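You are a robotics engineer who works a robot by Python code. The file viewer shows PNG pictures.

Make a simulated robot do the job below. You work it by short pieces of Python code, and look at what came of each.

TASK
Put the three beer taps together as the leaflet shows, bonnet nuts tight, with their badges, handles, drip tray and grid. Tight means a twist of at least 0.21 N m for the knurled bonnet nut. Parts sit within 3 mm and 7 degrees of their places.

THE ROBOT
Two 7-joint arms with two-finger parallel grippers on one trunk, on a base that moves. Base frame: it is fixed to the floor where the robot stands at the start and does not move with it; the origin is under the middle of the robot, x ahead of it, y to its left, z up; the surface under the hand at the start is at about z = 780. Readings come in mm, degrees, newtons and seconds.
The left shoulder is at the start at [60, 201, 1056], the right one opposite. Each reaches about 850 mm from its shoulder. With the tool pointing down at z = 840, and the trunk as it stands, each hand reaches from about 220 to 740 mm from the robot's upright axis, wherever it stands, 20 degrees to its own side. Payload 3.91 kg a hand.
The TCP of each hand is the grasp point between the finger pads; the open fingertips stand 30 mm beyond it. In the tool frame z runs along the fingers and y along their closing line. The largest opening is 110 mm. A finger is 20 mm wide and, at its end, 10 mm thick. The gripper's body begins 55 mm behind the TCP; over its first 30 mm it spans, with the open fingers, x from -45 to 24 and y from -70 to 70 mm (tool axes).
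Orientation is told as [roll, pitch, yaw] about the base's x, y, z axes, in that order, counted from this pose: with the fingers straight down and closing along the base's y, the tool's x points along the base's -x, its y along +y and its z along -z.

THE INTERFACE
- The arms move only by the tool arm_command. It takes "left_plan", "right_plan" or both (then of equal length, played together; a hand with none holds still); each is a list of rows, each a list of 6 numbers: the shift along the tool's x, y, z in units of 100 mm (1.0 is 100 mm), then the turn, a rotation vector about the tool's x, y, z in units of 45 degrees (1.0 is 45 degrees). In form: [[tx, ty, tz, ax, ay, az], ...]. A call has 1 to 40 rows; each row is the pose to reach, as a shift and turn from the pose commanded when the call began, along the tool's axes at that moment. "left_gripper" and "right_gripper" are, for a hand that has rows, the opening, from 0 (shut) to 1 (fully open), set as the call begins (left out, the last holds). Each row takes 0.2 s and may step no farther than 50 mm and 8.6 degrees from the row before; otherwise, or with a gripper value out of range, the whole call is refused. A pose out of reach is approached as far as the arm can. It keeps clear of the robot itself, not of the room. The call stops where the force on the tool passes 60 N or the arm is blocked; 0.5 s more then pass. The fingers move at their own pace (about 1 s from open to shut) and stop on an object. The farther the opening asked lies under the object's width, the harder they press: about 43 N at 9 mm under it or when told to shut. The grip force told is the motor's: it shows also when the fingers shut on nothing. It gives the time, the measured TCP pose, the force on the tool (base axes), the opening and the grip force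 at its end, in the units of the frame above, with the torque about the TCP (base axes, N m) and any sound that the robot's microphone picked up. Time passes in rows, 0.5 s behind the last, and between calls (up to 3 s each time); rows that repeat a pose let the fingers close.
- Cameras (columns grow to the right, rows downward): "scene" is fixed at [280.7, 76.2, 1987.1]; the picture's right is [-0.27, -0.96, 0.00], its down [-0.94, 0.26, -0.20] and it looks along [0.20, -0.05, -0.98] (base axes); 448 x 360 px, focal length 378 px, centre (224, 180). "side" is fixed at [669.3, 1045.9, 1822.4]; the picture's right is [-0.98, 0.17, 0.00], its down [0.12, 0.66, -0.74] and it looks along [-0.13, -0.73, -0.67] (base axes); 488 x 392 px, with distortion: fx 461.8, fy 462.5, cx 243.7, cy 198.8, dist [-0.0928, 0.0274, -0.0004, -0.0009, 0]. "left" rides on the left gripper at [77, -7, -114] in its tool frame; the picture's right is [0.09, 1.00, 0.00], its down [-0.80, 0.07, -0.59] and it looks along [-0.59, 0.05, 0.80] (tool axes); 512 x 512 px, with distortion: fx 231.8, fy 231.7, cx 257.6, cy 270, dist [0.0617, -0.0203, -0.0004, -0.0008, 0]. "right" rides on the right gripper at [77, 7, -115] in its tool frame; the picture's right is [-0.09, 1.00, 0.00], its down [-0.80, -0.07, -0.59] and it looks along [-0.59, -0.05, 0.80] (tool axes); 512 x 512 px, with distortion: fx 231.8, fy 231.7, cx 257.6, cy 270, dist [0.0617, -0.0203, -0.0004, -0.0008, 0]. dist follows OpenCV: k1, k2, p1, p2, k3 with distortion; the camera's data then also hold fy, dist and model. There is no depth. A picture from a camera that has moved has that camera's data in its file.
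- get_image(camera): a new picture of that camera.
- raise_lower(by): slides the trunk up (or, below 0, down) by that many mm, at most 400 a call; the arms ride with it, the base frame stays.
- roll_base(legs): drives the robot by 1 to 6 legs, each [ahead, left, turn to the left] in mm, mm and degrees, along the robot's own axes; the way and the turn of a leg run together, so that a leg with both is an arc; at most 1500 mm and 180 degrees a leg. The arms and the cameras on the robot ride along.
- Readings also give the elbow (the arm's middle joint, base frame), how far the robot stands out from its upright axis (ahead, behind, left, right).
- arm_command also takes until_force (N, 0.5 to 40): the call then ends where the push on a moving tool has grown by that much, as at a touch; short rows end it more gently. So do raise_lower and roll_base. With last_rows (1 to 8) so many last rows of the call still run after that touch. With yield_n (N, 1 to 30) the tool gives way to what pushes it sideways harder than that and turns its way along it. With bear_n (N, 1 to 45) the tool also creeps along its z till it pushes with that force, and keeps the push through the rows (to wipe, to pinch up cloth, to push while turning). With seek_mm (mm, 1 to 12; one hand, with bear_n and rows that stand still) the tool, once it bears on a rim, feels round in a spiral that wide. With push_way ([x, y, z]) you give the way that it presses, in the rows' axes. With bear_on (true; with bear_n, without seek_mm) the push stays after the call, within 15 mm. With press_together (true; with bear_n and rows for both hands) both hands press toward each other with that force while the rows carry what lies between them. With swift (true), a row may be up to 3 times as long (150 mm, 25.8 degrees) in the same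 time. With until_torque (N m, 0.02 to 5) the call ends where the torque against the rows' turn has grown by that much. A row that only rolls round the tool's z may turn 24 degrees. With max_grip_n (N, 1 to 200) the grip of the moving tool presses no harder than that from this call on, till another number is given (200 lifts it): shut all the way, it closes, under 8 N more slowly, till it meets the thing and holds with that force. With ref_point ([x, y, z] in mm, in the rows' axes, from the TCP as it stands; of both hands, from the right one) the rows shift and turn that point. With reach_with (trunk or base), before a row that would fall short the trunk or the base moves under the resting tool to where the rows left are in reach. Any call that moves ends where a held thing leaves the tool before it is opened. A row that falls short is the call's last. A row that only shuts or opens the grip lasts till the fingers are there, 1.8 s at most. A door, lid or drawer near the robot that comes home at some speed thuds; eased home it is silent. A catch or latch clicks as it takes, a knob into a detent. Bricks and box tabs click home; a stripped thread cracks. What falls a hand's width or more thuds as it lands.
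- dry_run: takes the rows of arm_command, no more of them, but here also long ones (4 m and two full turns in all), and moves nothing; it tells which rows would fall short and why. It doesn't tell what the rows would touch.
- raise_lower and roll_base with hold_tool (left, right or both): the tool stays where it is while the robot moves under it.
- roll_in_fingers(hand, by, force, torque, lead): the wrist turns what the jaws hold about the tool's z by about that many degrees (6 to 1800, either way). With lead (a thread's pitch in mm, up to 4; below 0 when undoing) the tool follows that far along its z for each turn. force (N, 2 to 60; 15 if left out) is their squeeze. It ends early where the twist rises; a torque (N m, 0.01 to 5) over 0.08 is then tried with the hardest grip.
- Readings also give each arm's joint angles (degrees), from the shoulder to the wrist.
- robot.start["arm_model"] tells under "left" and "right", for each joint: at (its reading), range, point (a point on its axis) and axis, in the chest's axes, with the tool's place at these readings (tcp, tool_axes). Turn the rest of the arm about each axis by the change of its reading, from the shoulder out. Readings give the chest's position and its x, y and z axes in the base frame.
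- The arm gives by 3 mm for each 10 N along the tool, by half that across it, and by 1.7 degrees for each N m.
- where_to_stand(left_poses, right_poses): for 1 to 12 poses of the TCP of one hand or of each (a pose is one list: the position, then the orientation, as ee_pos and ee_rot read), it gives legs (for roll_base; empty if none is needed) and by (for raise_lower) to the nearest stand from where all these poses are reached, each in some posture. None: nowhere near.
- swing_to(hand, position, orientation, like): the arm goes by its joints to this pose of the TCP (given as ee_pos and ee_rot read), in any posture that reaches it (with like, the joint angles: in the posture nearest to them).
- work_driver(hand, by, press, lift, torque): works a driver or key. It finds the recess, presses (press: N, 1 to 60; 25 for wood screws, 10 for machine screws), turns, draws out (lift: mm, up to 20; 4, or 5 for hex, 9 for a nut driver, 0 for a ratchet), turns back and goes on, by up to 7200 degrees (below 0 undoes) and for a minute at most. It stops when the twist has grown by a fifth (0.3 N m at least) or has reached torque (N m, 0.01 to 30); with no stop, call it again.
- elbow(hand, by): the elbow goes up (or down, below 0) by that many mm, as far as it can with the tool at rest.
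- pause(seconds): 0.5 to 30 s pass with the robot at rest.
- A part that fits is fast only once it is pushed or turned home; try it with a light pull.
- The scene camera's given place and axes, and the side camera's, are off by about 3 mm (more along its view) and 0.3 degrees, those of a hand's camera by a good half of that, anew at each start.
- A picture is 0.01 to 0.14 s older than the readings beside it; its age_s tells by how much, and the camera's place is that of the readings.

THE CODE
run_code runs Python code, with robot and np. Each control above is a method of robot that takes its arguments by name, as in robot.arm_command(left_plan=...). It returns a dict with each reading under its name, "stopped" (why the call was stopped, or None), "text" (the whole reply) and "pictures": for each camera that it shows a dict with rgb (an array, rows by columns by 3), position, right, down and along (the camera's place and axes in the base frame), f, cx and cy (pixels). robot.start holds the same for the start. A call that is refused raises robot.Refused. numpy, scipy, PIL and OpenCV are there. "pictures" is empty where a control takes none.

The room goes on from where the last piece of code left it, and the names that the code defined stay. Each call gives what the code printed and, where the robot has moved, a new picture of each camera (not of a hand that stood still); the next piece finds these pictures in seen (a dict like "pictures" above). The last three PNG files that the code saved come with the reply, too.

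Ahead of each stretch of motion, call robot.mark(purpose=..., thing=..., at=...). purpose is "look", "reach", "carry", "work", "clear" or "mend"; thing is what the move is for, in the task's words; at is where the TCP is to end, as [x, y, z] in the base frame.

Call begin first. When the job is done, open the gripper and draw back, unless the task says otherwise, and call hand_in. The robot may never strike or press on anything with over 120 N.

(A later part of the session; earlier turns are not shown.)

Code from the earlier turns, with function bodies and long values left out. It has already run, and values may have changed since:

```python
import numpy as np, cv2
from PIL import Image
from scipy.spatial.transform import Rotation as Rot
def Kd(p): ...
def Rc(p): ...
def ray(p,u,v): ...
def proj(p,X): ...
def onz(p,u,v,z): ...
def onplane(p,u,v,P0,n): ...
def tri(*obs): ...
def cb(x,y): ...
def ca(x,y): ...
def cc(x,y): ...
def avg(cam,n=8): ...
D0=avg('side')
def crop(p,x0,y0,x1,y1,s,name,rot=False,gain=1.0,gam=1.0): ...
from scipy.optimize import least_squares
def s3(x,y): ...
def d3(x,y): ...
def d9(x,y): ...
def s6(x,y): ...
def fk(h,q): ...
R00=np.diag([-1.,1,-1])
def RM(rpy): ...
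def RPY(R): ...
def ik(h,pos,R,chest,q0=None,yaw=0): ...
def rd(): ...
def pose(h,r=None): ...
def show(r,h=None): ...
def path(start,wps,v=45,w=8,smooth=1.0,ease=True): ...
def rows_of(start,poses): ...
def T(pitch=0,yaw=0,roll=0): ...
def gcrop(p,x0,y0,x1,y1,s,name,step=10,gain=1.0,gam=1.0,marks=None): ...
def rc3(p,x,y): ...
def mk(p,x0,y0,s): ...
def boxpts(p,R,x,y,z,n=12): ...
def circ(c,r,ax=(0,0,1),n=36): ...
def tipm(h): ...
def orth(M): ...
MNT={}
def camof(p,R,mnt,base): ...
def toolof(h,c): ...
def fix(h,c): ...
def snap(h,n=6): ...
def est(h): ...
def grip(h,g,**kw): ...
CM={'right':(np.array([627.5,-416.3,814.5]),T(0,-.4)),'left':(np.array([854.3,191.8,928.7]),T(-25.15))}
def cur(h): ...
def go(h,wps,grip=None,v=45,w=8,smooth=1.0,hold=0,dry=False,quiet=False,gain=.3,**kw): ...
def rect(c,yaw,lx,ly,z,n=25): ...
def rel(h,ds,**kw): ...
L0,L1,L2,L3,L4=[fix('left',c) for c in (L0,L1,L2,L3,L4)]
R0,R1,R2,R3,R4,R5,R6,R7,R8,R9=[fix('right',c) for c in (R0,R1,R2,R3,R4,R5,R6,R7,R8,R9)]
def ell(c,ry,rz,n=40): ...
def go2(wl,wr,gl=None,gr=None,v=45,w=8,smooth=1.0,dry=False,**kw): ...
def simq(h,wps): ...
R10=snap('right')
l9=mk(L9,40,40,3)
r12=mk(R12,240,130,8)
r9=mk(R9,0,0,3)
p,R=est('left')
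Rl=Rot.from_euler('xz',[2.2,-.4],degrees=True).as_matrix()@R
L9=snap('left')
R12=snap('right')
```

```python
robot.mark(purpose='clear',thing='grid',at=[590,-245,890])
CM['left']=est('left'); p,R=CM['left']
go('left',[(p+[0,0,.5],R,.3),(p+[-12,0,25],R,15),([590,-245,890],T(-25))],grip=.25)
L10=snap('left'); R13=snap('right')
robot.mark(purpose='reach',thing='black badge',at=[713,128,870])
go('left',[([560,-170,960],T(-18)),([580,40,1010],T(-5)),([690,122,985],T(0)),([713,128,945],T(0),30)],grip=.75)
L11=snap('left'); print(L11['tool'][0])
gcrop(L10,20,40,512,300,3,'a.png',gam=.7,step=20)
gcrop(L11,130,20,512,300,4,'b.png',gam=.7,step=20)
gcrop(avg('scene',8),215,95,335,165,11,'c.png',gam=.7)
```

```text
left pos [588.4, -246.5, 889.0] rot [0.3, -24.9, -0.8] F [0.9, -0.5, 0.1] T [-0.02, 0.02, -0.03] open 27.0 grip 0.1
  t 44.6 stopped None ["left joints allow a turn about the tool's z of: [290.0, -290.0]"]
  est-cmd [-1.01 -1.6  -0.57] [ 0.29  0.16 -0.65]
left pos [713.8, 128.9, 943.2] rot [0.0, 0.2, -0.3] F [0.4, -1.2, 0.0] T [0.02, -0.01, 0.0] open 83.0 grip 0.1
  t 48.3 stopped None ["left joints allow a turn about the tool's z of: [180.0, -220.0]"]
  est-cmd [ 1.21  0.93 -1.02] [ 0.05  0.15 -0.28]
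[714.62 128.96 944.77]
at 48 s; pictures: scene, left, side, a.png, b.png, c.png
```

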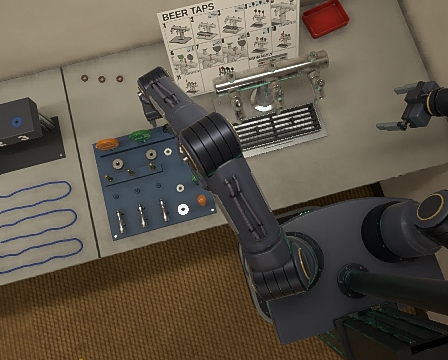

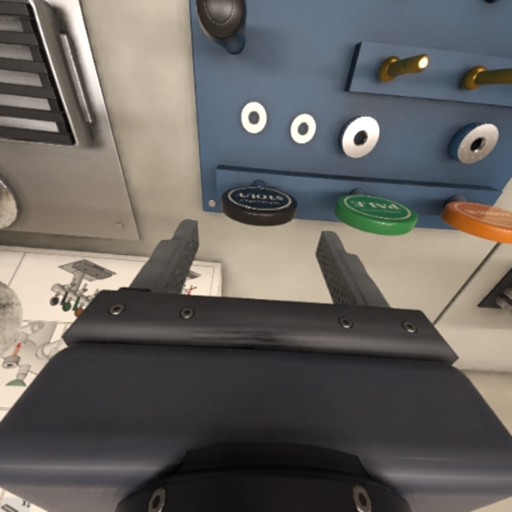

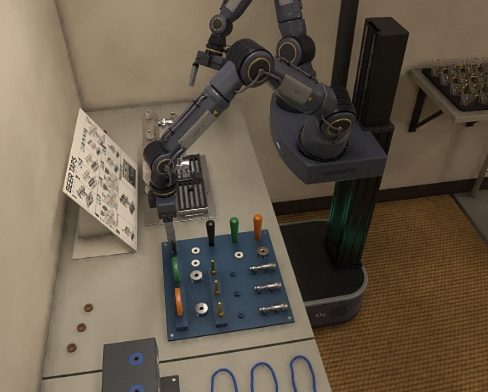

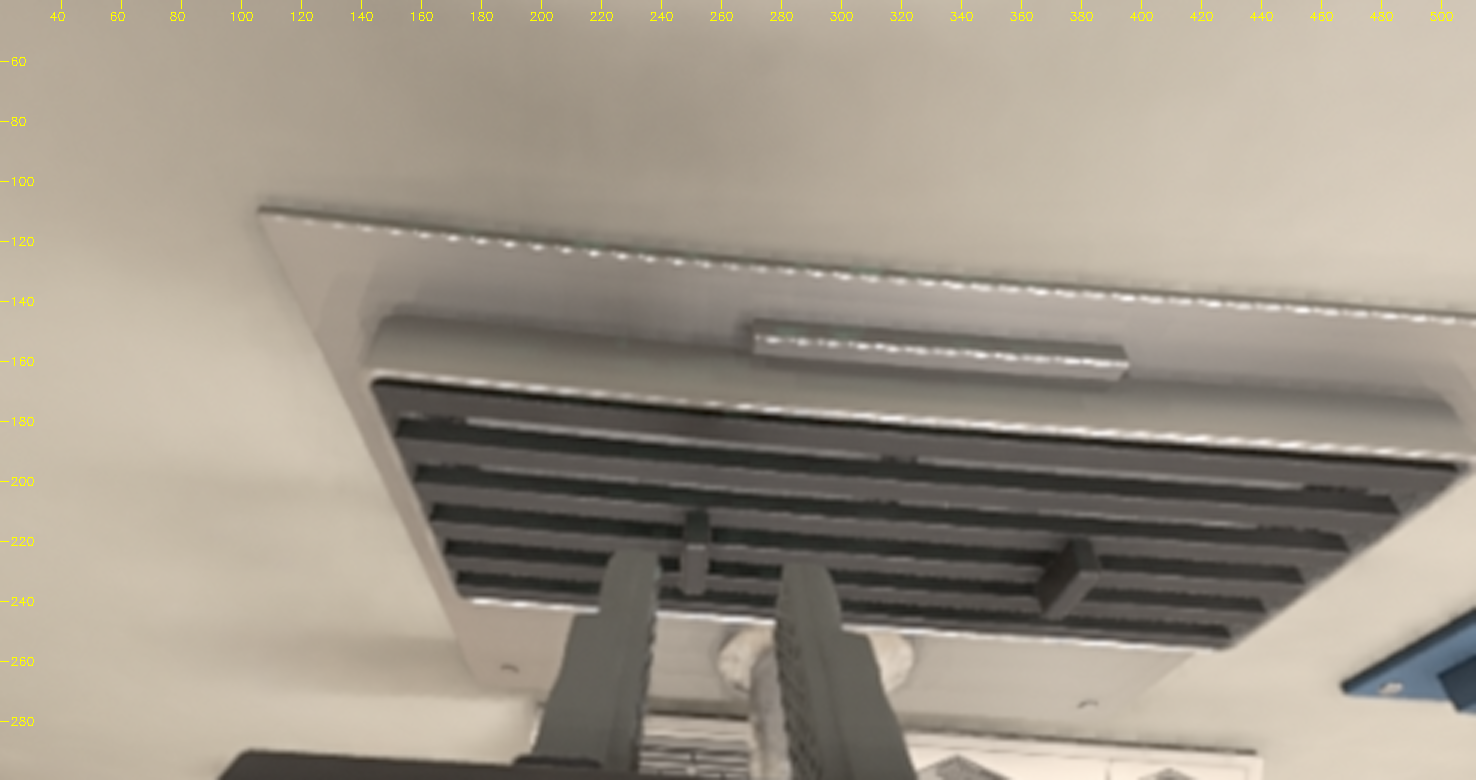

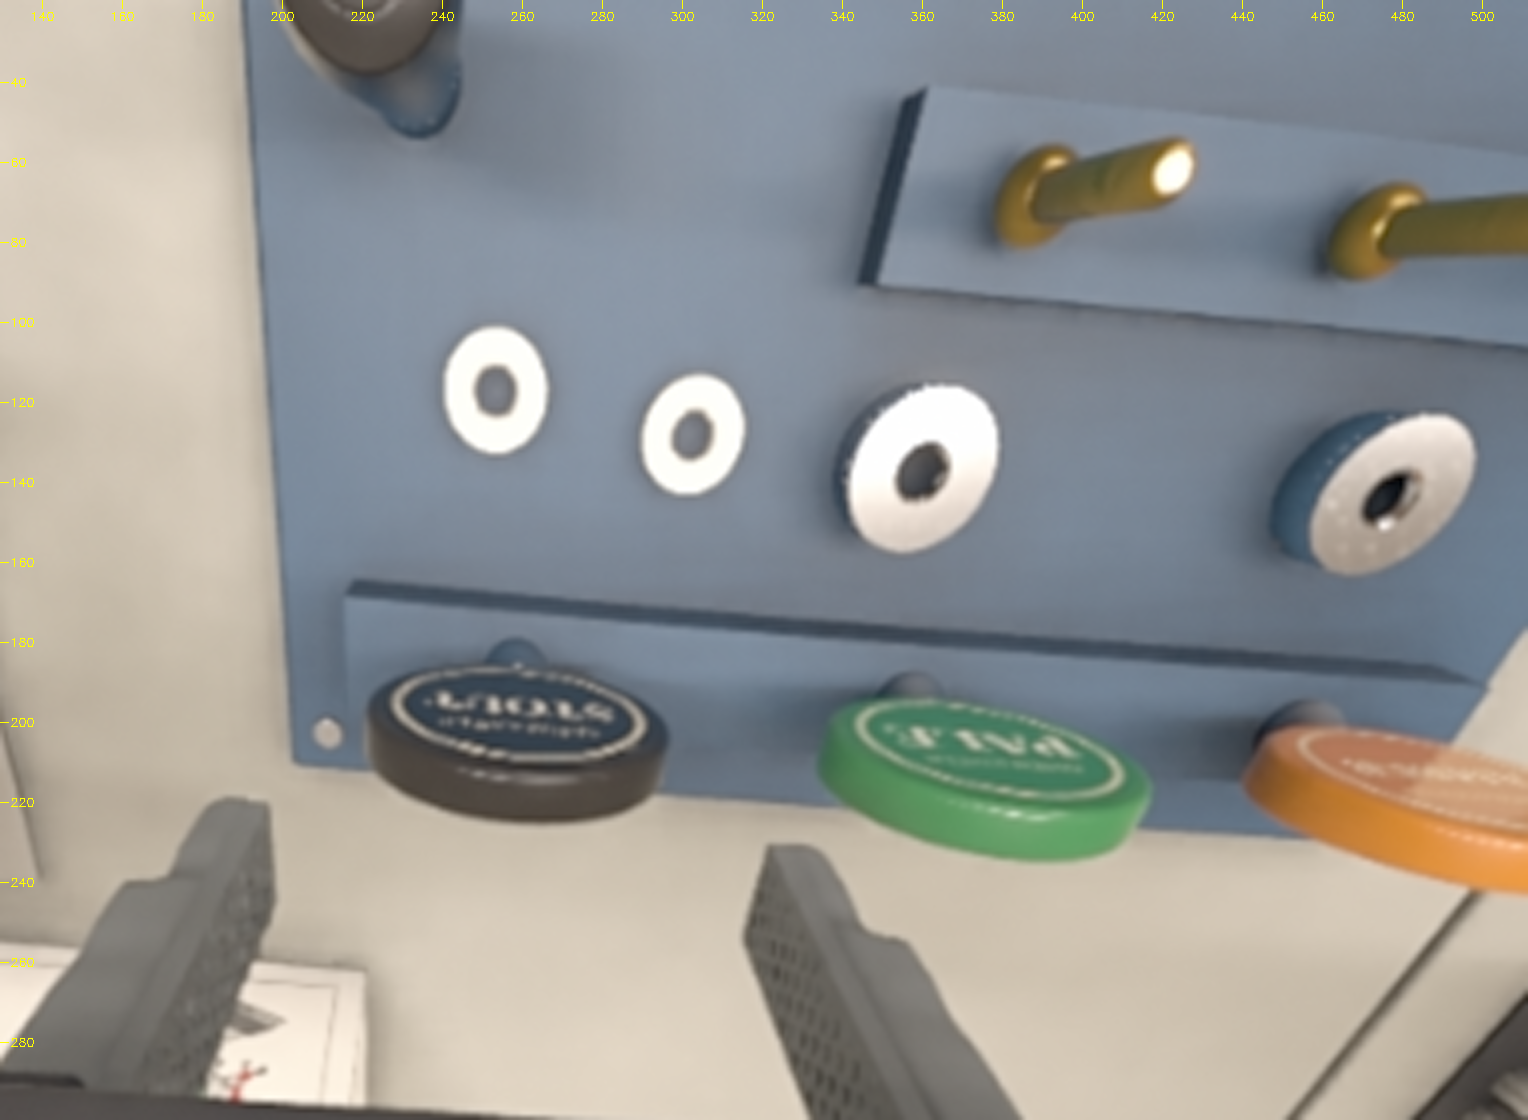

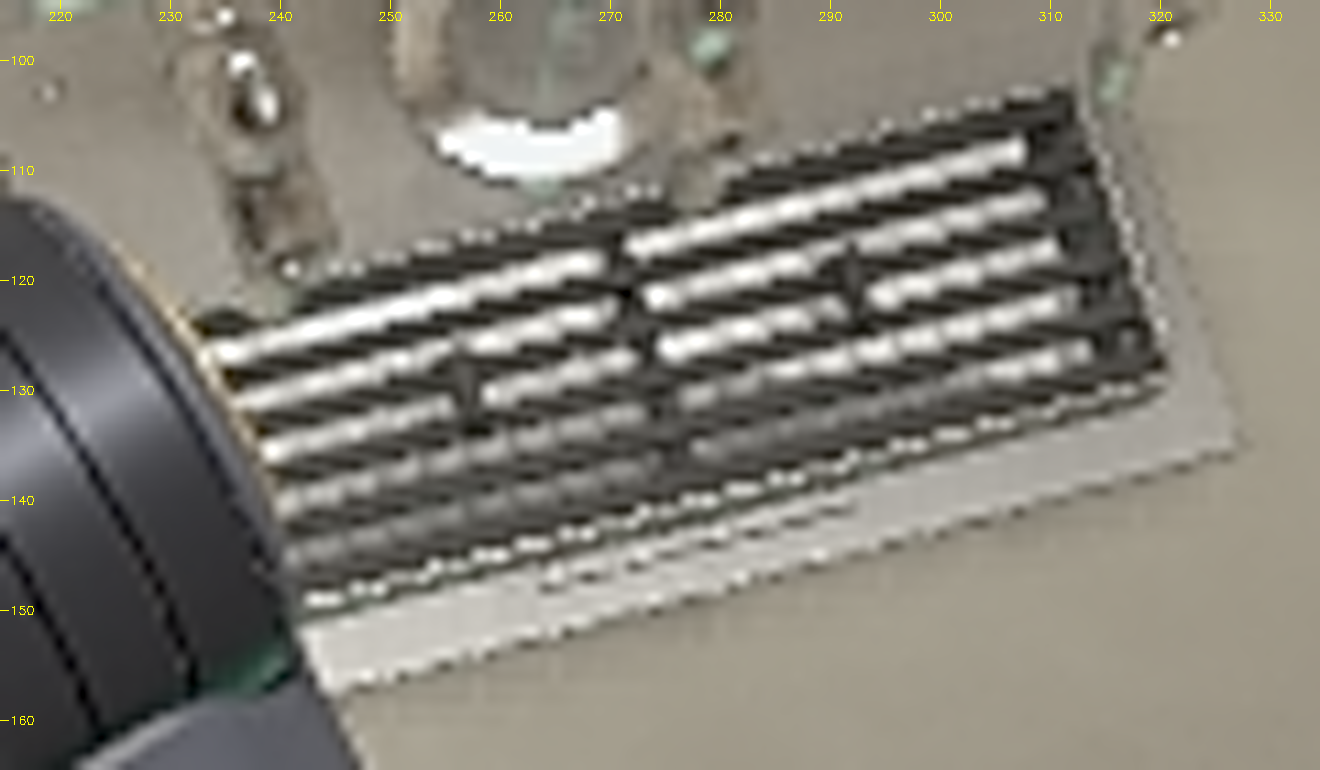

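```python
from scipy.ndimage import map_coordinates, gaussian_filter
from scipy.spatial import ConvexHull
def hullpts(uv,step=1.5):
    h=uv[ConvexHull(uv).vertices]; h=np.vstack([h,h[:1]]); d=np.linalg.norm(np.diff(h,axis=0),axis=1); s=np.r_[0,np.cumsum(d)]
    t=np.arange(0,s[-1],step); P_=np.c_[np.interp(t,s,h[:,0]),np.interp(t,s,h[:,1])]
    T_=np.roll(P_,-1,0)-np.roll(P_,1,0); N=np.c_[T_[:,1],-T_[:,0]]; N/=np.linalg.norm(N,axis=1)[:,None]
    return P_,N
def sdist(uv,Q):
    E=ConvexHull(uv).equations; return (Q@E[:,:2].T+E[:,2]).max(1)
def edges(c,uv,k,thr=4,mask=None):
    P_,N=hullpts(uv); t=np.arange(-k-.5,k+.51,.25); im=np.asarray(c['rgb'],float)
    XY=P_[:,None,:]+t[None,:,None]*N[:,None,:]
    V=np.stack([map_coordinates(im[...,i],[XY[...,1],XY[...,0]],order=3,mode='nearest') for i in range(3)],-1)
    g=np.linalg.norm(V[:,4:]-V[:,:-4],axis=2); tt=t[2:-2]
    j=g.argmax(1); ok=(g.max(1)>thr)&(j>0)&(j<len(tt)-1)
    Q=P_+tt[j][:,None]*N
    ok&=(Q[:,0]>1)&(Q[:,0]<im.shape[1]-2)&(Q[:,1]>1)&(Q[:,1]<im.shape[0]-2)
    if mask is not None: ok&=mask(Q)
    return Q[ok]
def silfit(model,x0,sig,views,ks=(4,3,2,1.5),masks=None,vs=0.7):
    x0=np.array(x0,float); sig=np.array(sig,float); n=len(x0); z=np.zeros(n+3*len(views))
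    def parts(z,i):
        m=model(x0+z[:n]*sig); m=m if isinstance(m,list) else [m]
        return [proj(views[i],a+z[n+3*i:n+3*i+3]*vs) for a in m]
    for k in ks:
        Qs=[[edges(c,uv,k,mask=(masks[i] if masks else None)) for uv in parts(z,i)] for i,c in enumerate(views)]
        f=lambda z:np.concatenate([sdist(uv,Q)/.5 for i in range(len(views)) for uv,Q in zip(parts(z,i),Qs[i]) if len(Q)]+[z*1.5])
        s=least_squares(f,z,loss='soft_l1',diff_step=None,x_scale=1.0); z=s.x
    return x0+z[:n]*sig, z[n:].reshape(-1,3)*vs, np.median(np.abs(s.fun))*.5
def cyl(c,r,h0,h1,ax=(0,0,1),r1=None,n=48):
    ax=np.array(ax,float);ax/=np.linalg.norm(ax); return np.vstack([circ(np.array(c)+h0*ax,r,ax,n),circ(np.array(c)+h1*ax,r if r1 is None else r1,ax,n)])
def badge(x): return cyl(x[:3],x[3],-x[4]/2,x[4]/2,(np.cos(np.radians(x[5])),np.sin(np.radians(x[5])),0))
def outline(c,m):
    m=m if isinstance(m,list) else [m]; return np.vstack([hullpts(proj(c,a),2.5)[0] for a in m])
def ov(c,box,s,ms,name=None,gam=.8,step=10):
    a=gcrop(c,*box,s,None,gam=gam,step=step)
    for m in ms:
        for u,v in outline(c,m): cv2.circle(a,(int(round((u-box[0]+.5)*s-.5)),int(round((v-box[1]+.5)*s-.5))),1,(255,0,255),-1)
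    if name: Image.fromarray(a).save(name)
    return a
xg,o,e=silfit(badge,[714,232,850,32,11,0],[5,5,8,3,2,3],[L11,L1,L2] if False else [L11,L1],ks=(6,4,3,2,1.5)); print(xg,o,e)
xb,o,e=silfit(badge,[xg[0],xg[1]-105,xg[2],xg[3],xg[4],0],[3,5,2,.3,.3,3],[L11,L1,L2],ks=(6,4,3,2,1.5)); print(xb,o,e)
ov(L11,(200,170,512,250),5,[badge(xg),badge(xb)],'a.png'); ov(L1,(235,200,370,245),10,[badge(xg),badge(xb)],'b.png'); ov(L2,(410,95,512,160),10,[badge(xb)],'c.png')
```

```text
[710.85 231.27 860.62  32.32   9.53  -1.54] [[ 0.04 -0.53  0.11]
 [-0.09  0.48 -0.07]] 0.25306198582534023
[712.39 128.89 856.08  32.51   9.11  -0.2 ] [[ 0.05  0.43  0.37]
 [-0.26  0.18 -0.17]
 [ 0.29 -1.4  -0.37]] 0.24298051912890628
at 48 s; pictures: a.png, b.png, c.png
```

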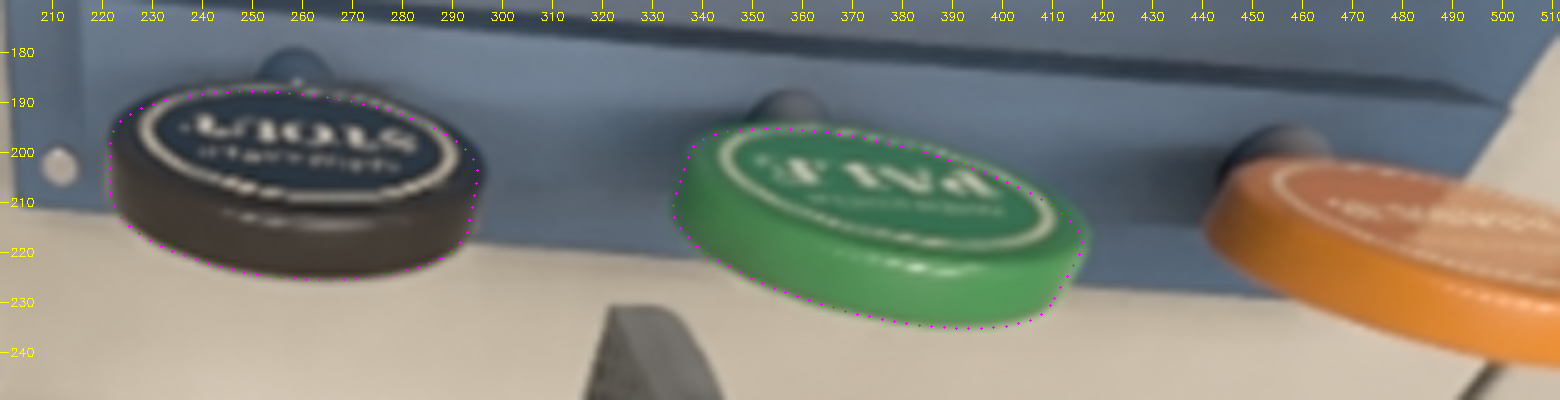

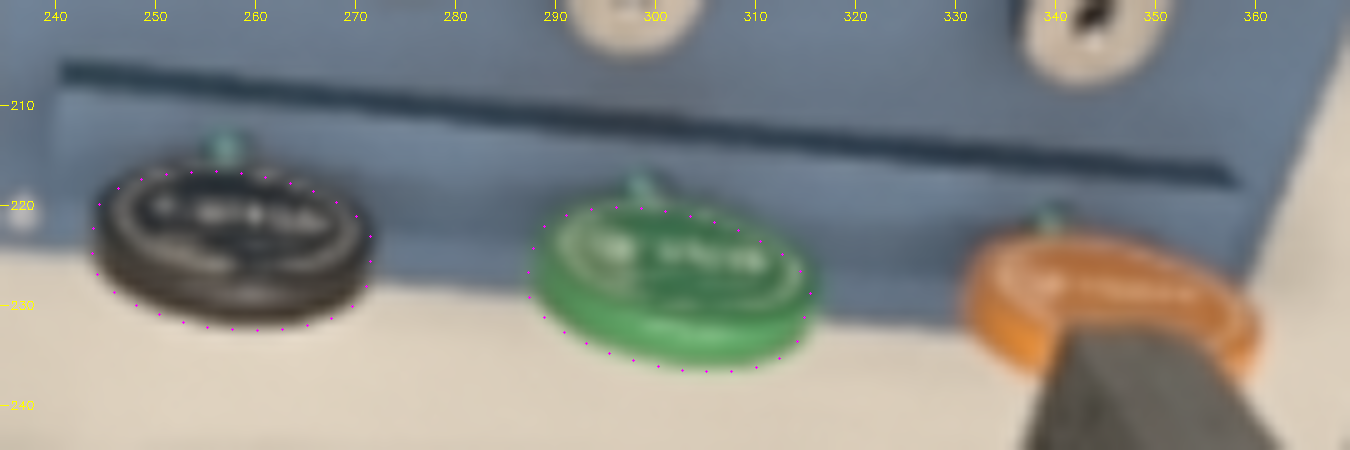

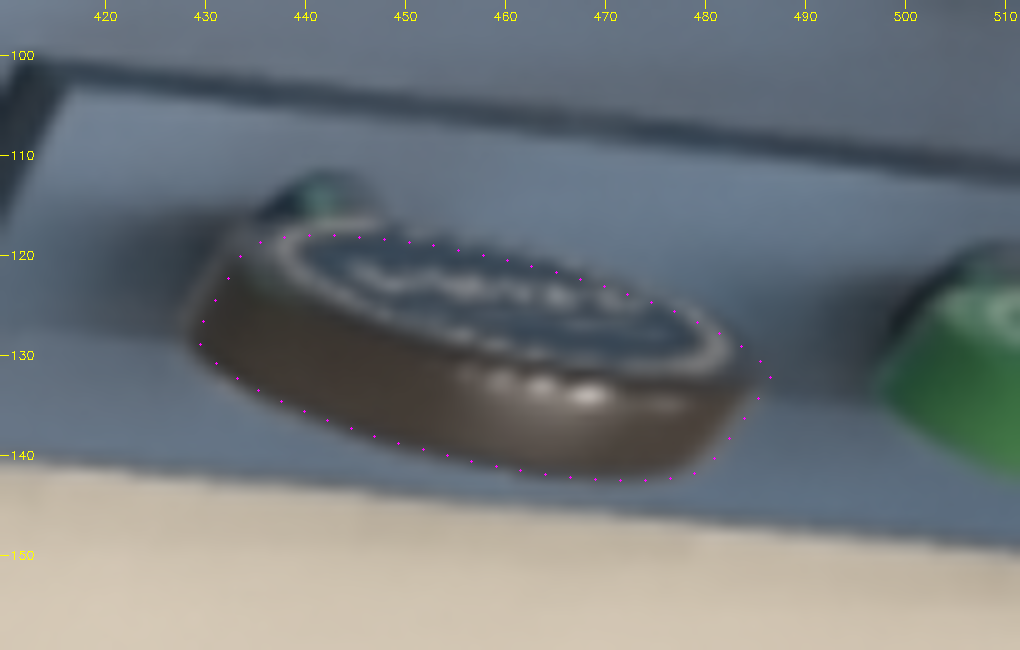

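```python
def below(c,X):
    u,v=proj(c,X); return lambda Q:Q[:,1]>v+0.09*(Q[:,0]-u)
V=[L11,L1,L2]
xb,o,e=silfit(badge,[712.5,129,852,33,12,0],[3,3,6,2,2,2],V,ks=(3,2,1.5),masks=[below(c,[706,129,845]) for c in V]); print(xb,o,e)
V=[L11,L1]
xg,o,e=silfit(badge,[712.5,232,852,33,12,0],[3,3,6,2,2,2],V,ks=(3,2,1.5),masks=[below(c,[706,232,845]) for c in V]); print(xg,o,e)
l11=mk(L11,130,20,4); l1b=mk(L1,230,40,6); l0=mk(L0,90,130,5)
print('screw',tri(l11(327,732),l1b(43,1087),rc3(L2,362,504)))
print('w2',tri(l11(496,390),l1b(159,898),rc3(L2,165,706)))
print('w1',tri(l11(692,434),l1b(277,922),rc3(L2,74,681),l0(444,645)))
print('nutB',tri(l11(922,471),l1b(411,949),l0(549,669)))
print('nutA',tri(l11(1392,497),l1b(686,966),l0(776,682)))
print('lev3 top',tri(l11(1174,170),l1b(469,868),l0(526,651)))
print('lev2 top',tri(l1b(668,887),l0(688,662)),'lev1',tri(l1b(864,903),l0(846,675)))
print('lev3 ball',tri(l11(1036,196),l1b(449,828),l0(546,596)))
print('rack corner',tri(l11(347,596),(L2,416,103)), 'lev rack',tri(l11(928,87),l1b(387,779)),tri(l11(878,285),l1b(378,852)))
print('w3',tri(l1b(305,541),l0(387,395),mk(R0,40,130,3)(906,219)),'nutC',tri(l1b(368,274),l0(369,231),mk(R0,40,130,3)(934,131)))
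ov(L11,(200,170,512,250),5,[badge(xg),badge(xb)],'a.png'); ov(D0,(150,220,220,330),8,[badge(xg),badge(xb)],'b.png')
```

```text
[711.94 129.14 854.42  32.7   10.3   -0.46] [[-0.4   0.19  2.33]
 [-0.14  0.04 -0.06]
 [ 0.82 -0.24 -0.61]] 0.19809237775071153
[712.91 232.99 856.03  32.52   9.38  -1.36] [[ 0.09 -0.1   0.08]
 [-0.06  0.15 -0.04]] 0.15488168438263017
screw (array([739.97,  75.91, 787.7 ]), array([0.4 , 0.57, 0.27]))
w2 (array([652.77, 119.78, 791.51]), array([0.31, 0.19, 0.43]))
w1 (array([657.5 , 167.82, 791.58]), array([0.39, 0.26, 0.36, 0.68]))
nutB (array([659.53, 221.5 , 803.43]), array([0.67, 0.29, 0.94]))
nutA (array([657.41, 333.39, 803.74]), array([1.15, 0.65, 0.7 ]))
lev3 top (array([611.89, 225.06, 857.83]), array([0.73, 0.62, 0.8 ]))
lev2 top (array([612.56, 295.06, 856.55]), array([1.05, 1.05])) lev1 (array([612.59, 364.64, 857.45]), array([0.74, 0.74]))
lev3 ball (array([611.59, 224.59, 811.39]), array([0.44, 0.49, 0.54]))
rack corner (array([697.72,  84.81, 803.49]), array([0.37, 0.37])) lev rack (array([597.79, 199.61, 805.88]), array([0.03, 0.03])) (array([626.9 , 203.37, 793.52]), array([0.1, 0.1]))
w3 (array([528.48, 158.37, 789.53]), array([1.18, 0.87, 1.2 ])) nutC (array([457.71, 165.86, 801.16]), array([1.29, 0.77, 1.09]))
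at 48 s; pictures: a.png, b.png
```

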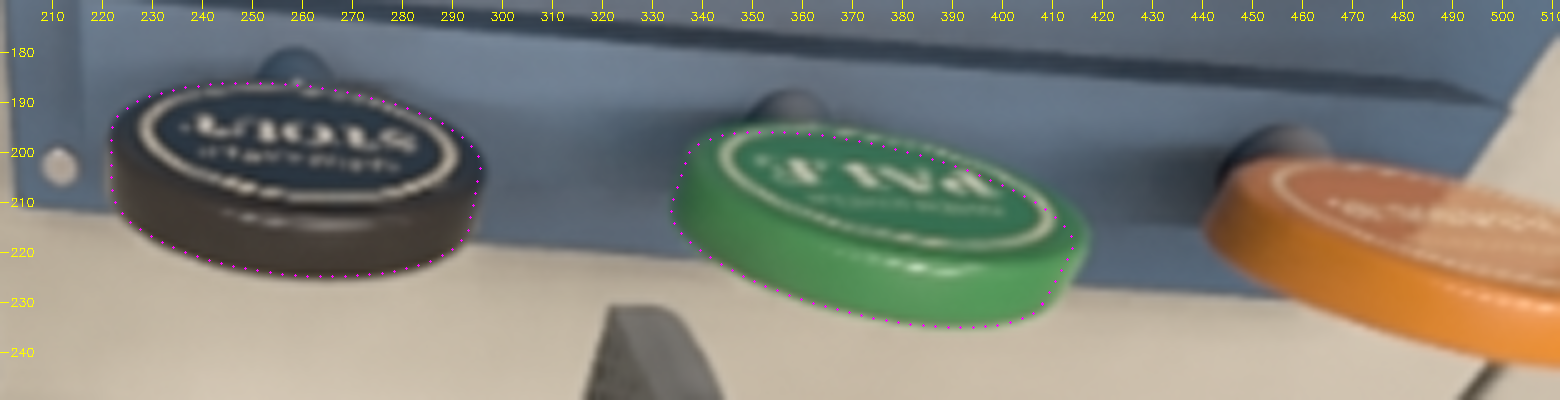

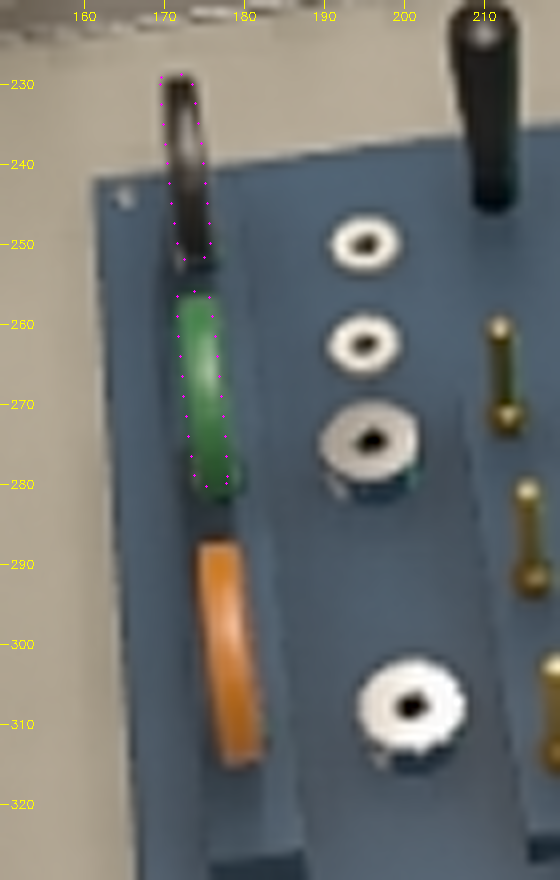

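```python
CM['left']=est('left')
go('left',[([712.3,129.2,880],T(0,-.3),35),([712.3,129.2,868],T(0,-.3),15)])
L12=snap('left'); print(L12['tool'][0])
ov(L12,(170,160,380,300),6,[badge([712.3,129.2,853,33,11,-.4])],'a.png')
```

```text
left pos [711.4, 128.6, 868.8] rot [0.0, 0.2, -0.3] F [0.7, 0.9, -1.0] T [-0.02, 0.01, 0.0] open 83.0 grip 0.0
  t 49.5 stopped None ["left joints allow a turn about the tool's z of: [180.0, -220.0]"]
  est-cmd [-0.09 -0.67  1.48] [ 0.06  0.16 -0.03]
[713.02 128.45 870.16]
at 50 s; pictures: scene, left, side, a.png
```

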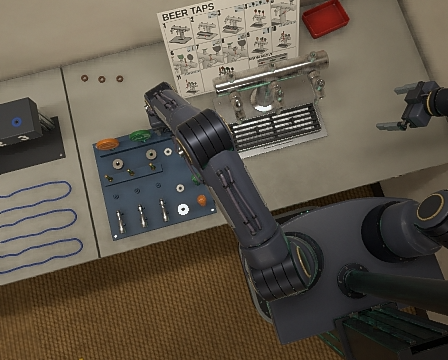

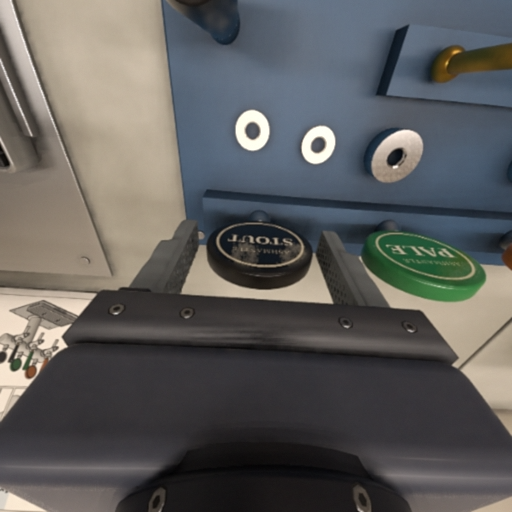

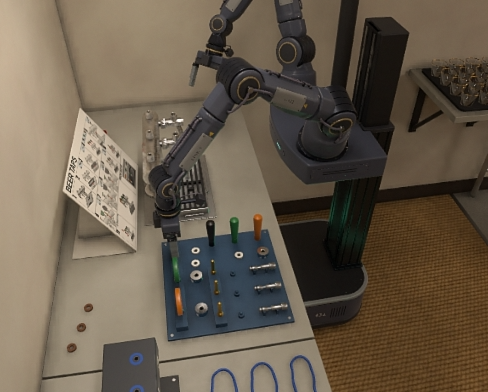

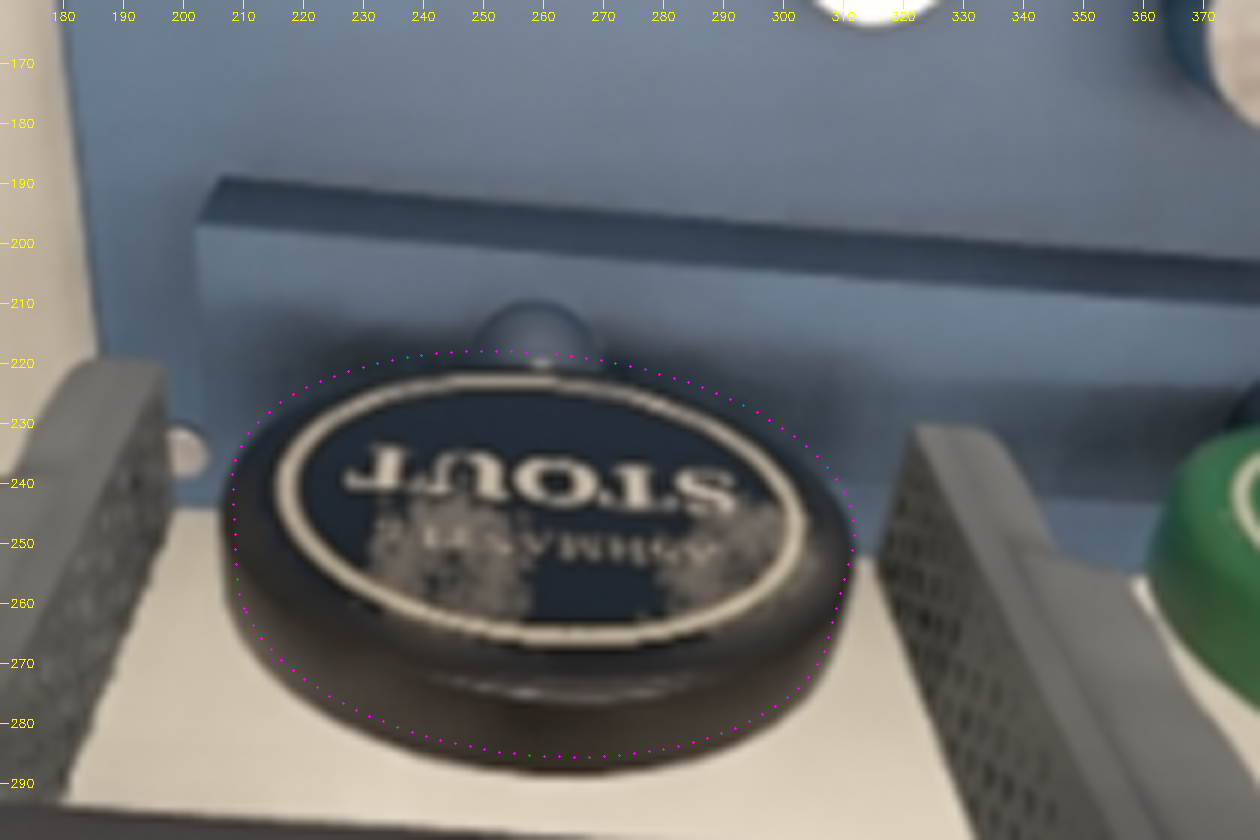

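```python
grip('left',0)
L13=snap('left')
robot.mark(purpose='carry',thing='black badge',at=[752,-310,1084])
p,R=cur('left')
W=[(p+[0,0,35],R,20),([722,110,1040],T(0)),([742,20,1130],T(0)),([750,-250,1132],T(0)),([751,-310.5,1120],T(0),30)]
go('left',W,dry=True)
go('left',W)
L14=snap('left'); print(L14['tool'][0])
gcrop(L14,130,100,400,300,5,'a.png',gam=.8)
gcrop(avg('side',6),125,60,205,140,12,'b.png',gam=.8)
```

```text
left pos [711.3, 128.5, 869.0] rot [0.0, 0.1, -0.3] F [-0.2, -0.7, -0.5] T [-0.04, -0.02, 0.01] open 66.0 grip 43.0
  t 50.7 stopped None ["left joints allow a turn about the tool's z of: [180.0, -220.0]"]
17 every row is in reach
left pos [751.7, -309.2, 1118.5] rot [0.1, 0.0, 0.2] F [-0.6, 0.0, -0.4] T [0.03, 0.0, 0.05] open 66.0 grip 43.2
  t 55.1 stopped None ["left joints allow a turn about the tool's z of: [200.0, -150.0]"]
  est-cmd [ 1.32  1.04 -0.91] [ 0.09 -0.06  0.15]
[ 752.94 -309.71 1119.68]
at 55 s; pictures: scene, left, side, a.png, b.png
```

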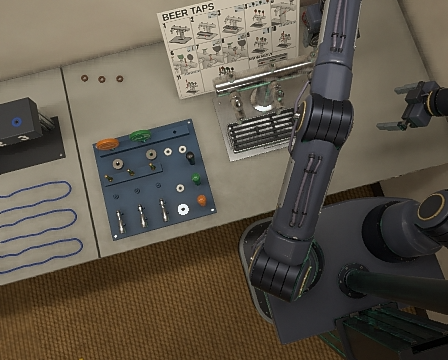

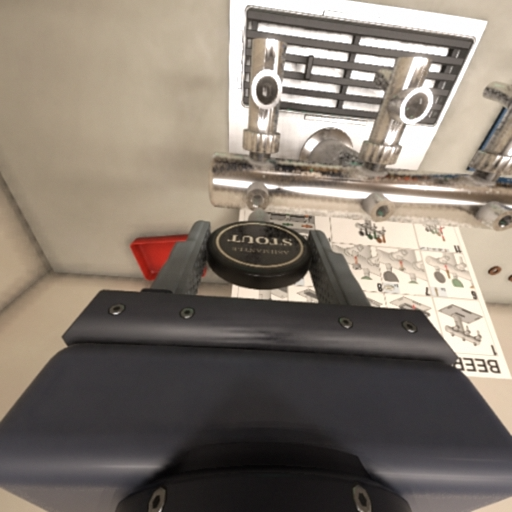

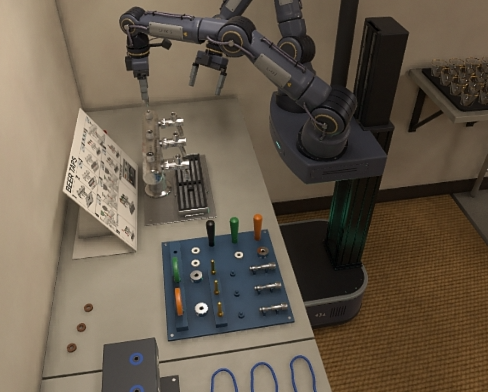

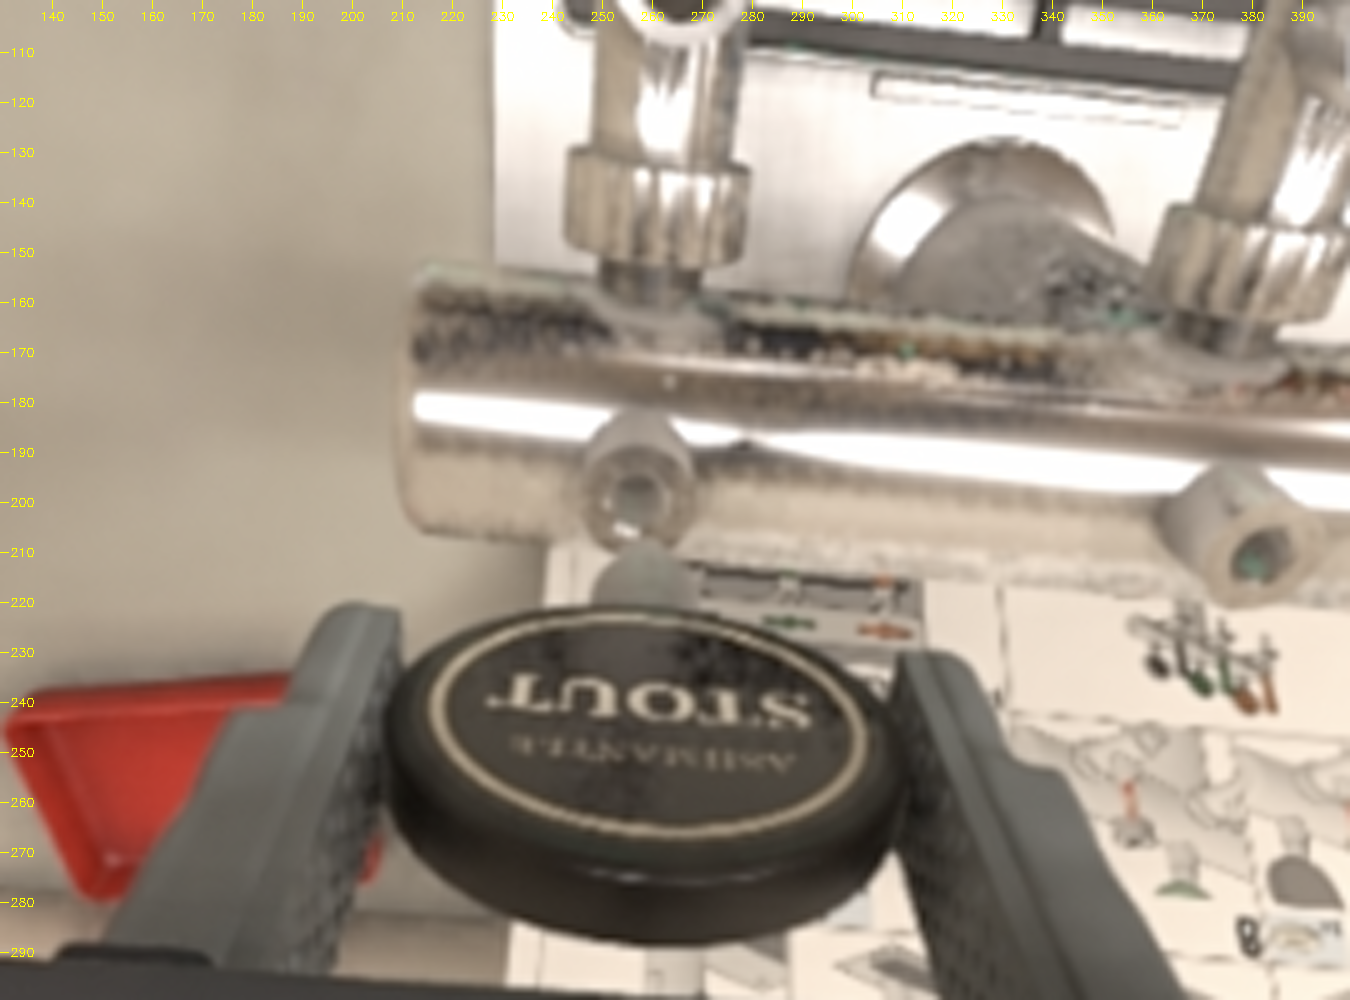

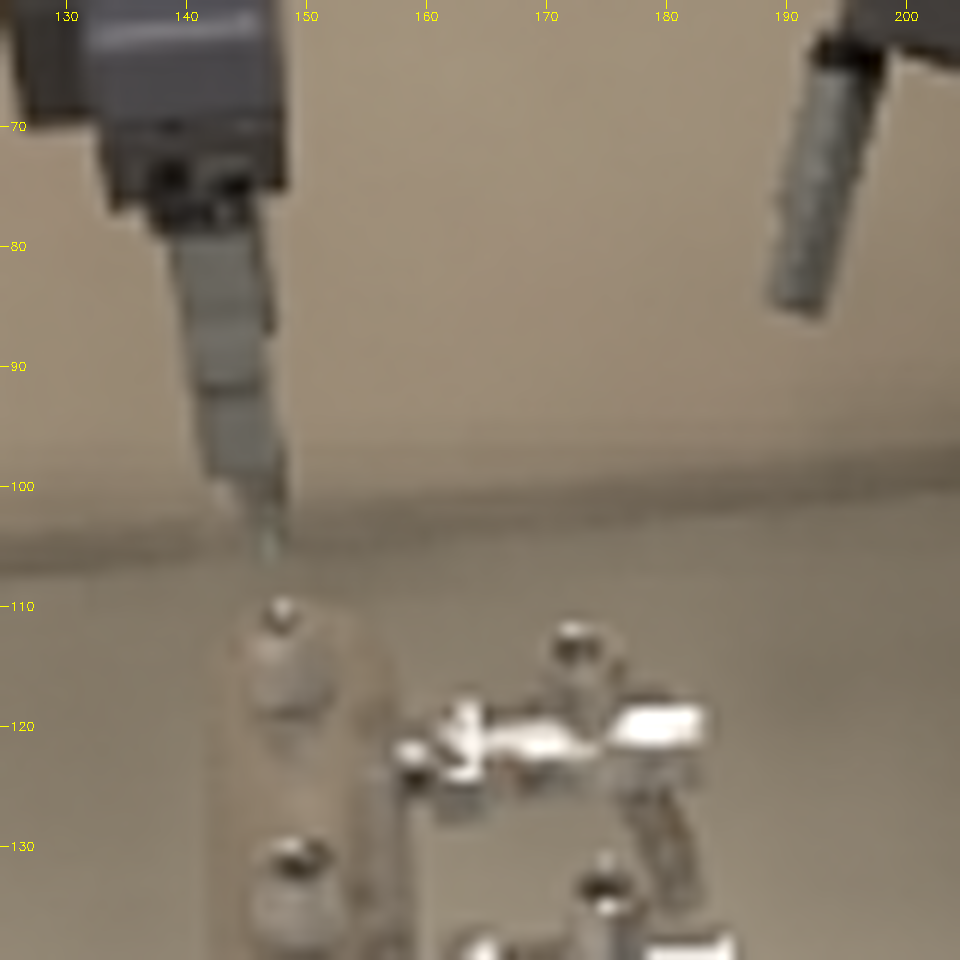

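```python
L2=fix('left',L2)
a=gcrop(L14,235,170,285,230,14,None,step=5); b=gcrop(L13,235,170,285,230,14,None,step=5); Image.fromarray(np.hstack([a,b])).save('a.png')
a=gcrop(L14,240,55,295,120,10,None,step=5); b=gcrop(L14,390,75,445,140,10,None,step=5); Image.fromarray(np.hstack([a,b])).save('b.png')
a=[gcrop(L2,x-22,y-25,x+22,y+25,11,None,step=5) for x,y in [(43,77),(206,98),(351,114)]]
b=[gcrop(L2,x-22,y-25,x+22,y+25,11,None,step=5) for x,y in [(82,188),(209,200),(325,210)]]
Image.fromarray(np.vstack([np.hstack(a),np.hstack(b)])).save('c.png')
def toolview(c):
    h=c['h']; o=camof(np.zeros(3),R00,MNT[h],c); return o   # hand at origin, fingers down
t14=toolview(L14)
xb,o,e=silfit(badge,[1,0,-15,33,11,0],[3,2,4,.3,1,2],[t14],ks=(3,2,1.5),masks=[lambda Q:(Q[:,1]>255)|((Q[:,1]<232)&(abs(Q[:,0]-258)>12))],vs=.01); print(xb,e)
t13=toolview(L13)
print(onz(t13,258.7,209.6,805-869.5),onz(t13,248.5,219,805-869.5),onz(t13,268.7,220.5,805-869.5))
```

```text
[ -0.41   0.14 -14.03  33.06  10.12   0.13] 0.10543452251573626
[ -7.18  -0.36 -64.5 ] [  1.55  -8.04 -64.5 ] [  1.42   8.73 -64.5 ]
at 55 s; pictures: a.png, b.png, c.png
```

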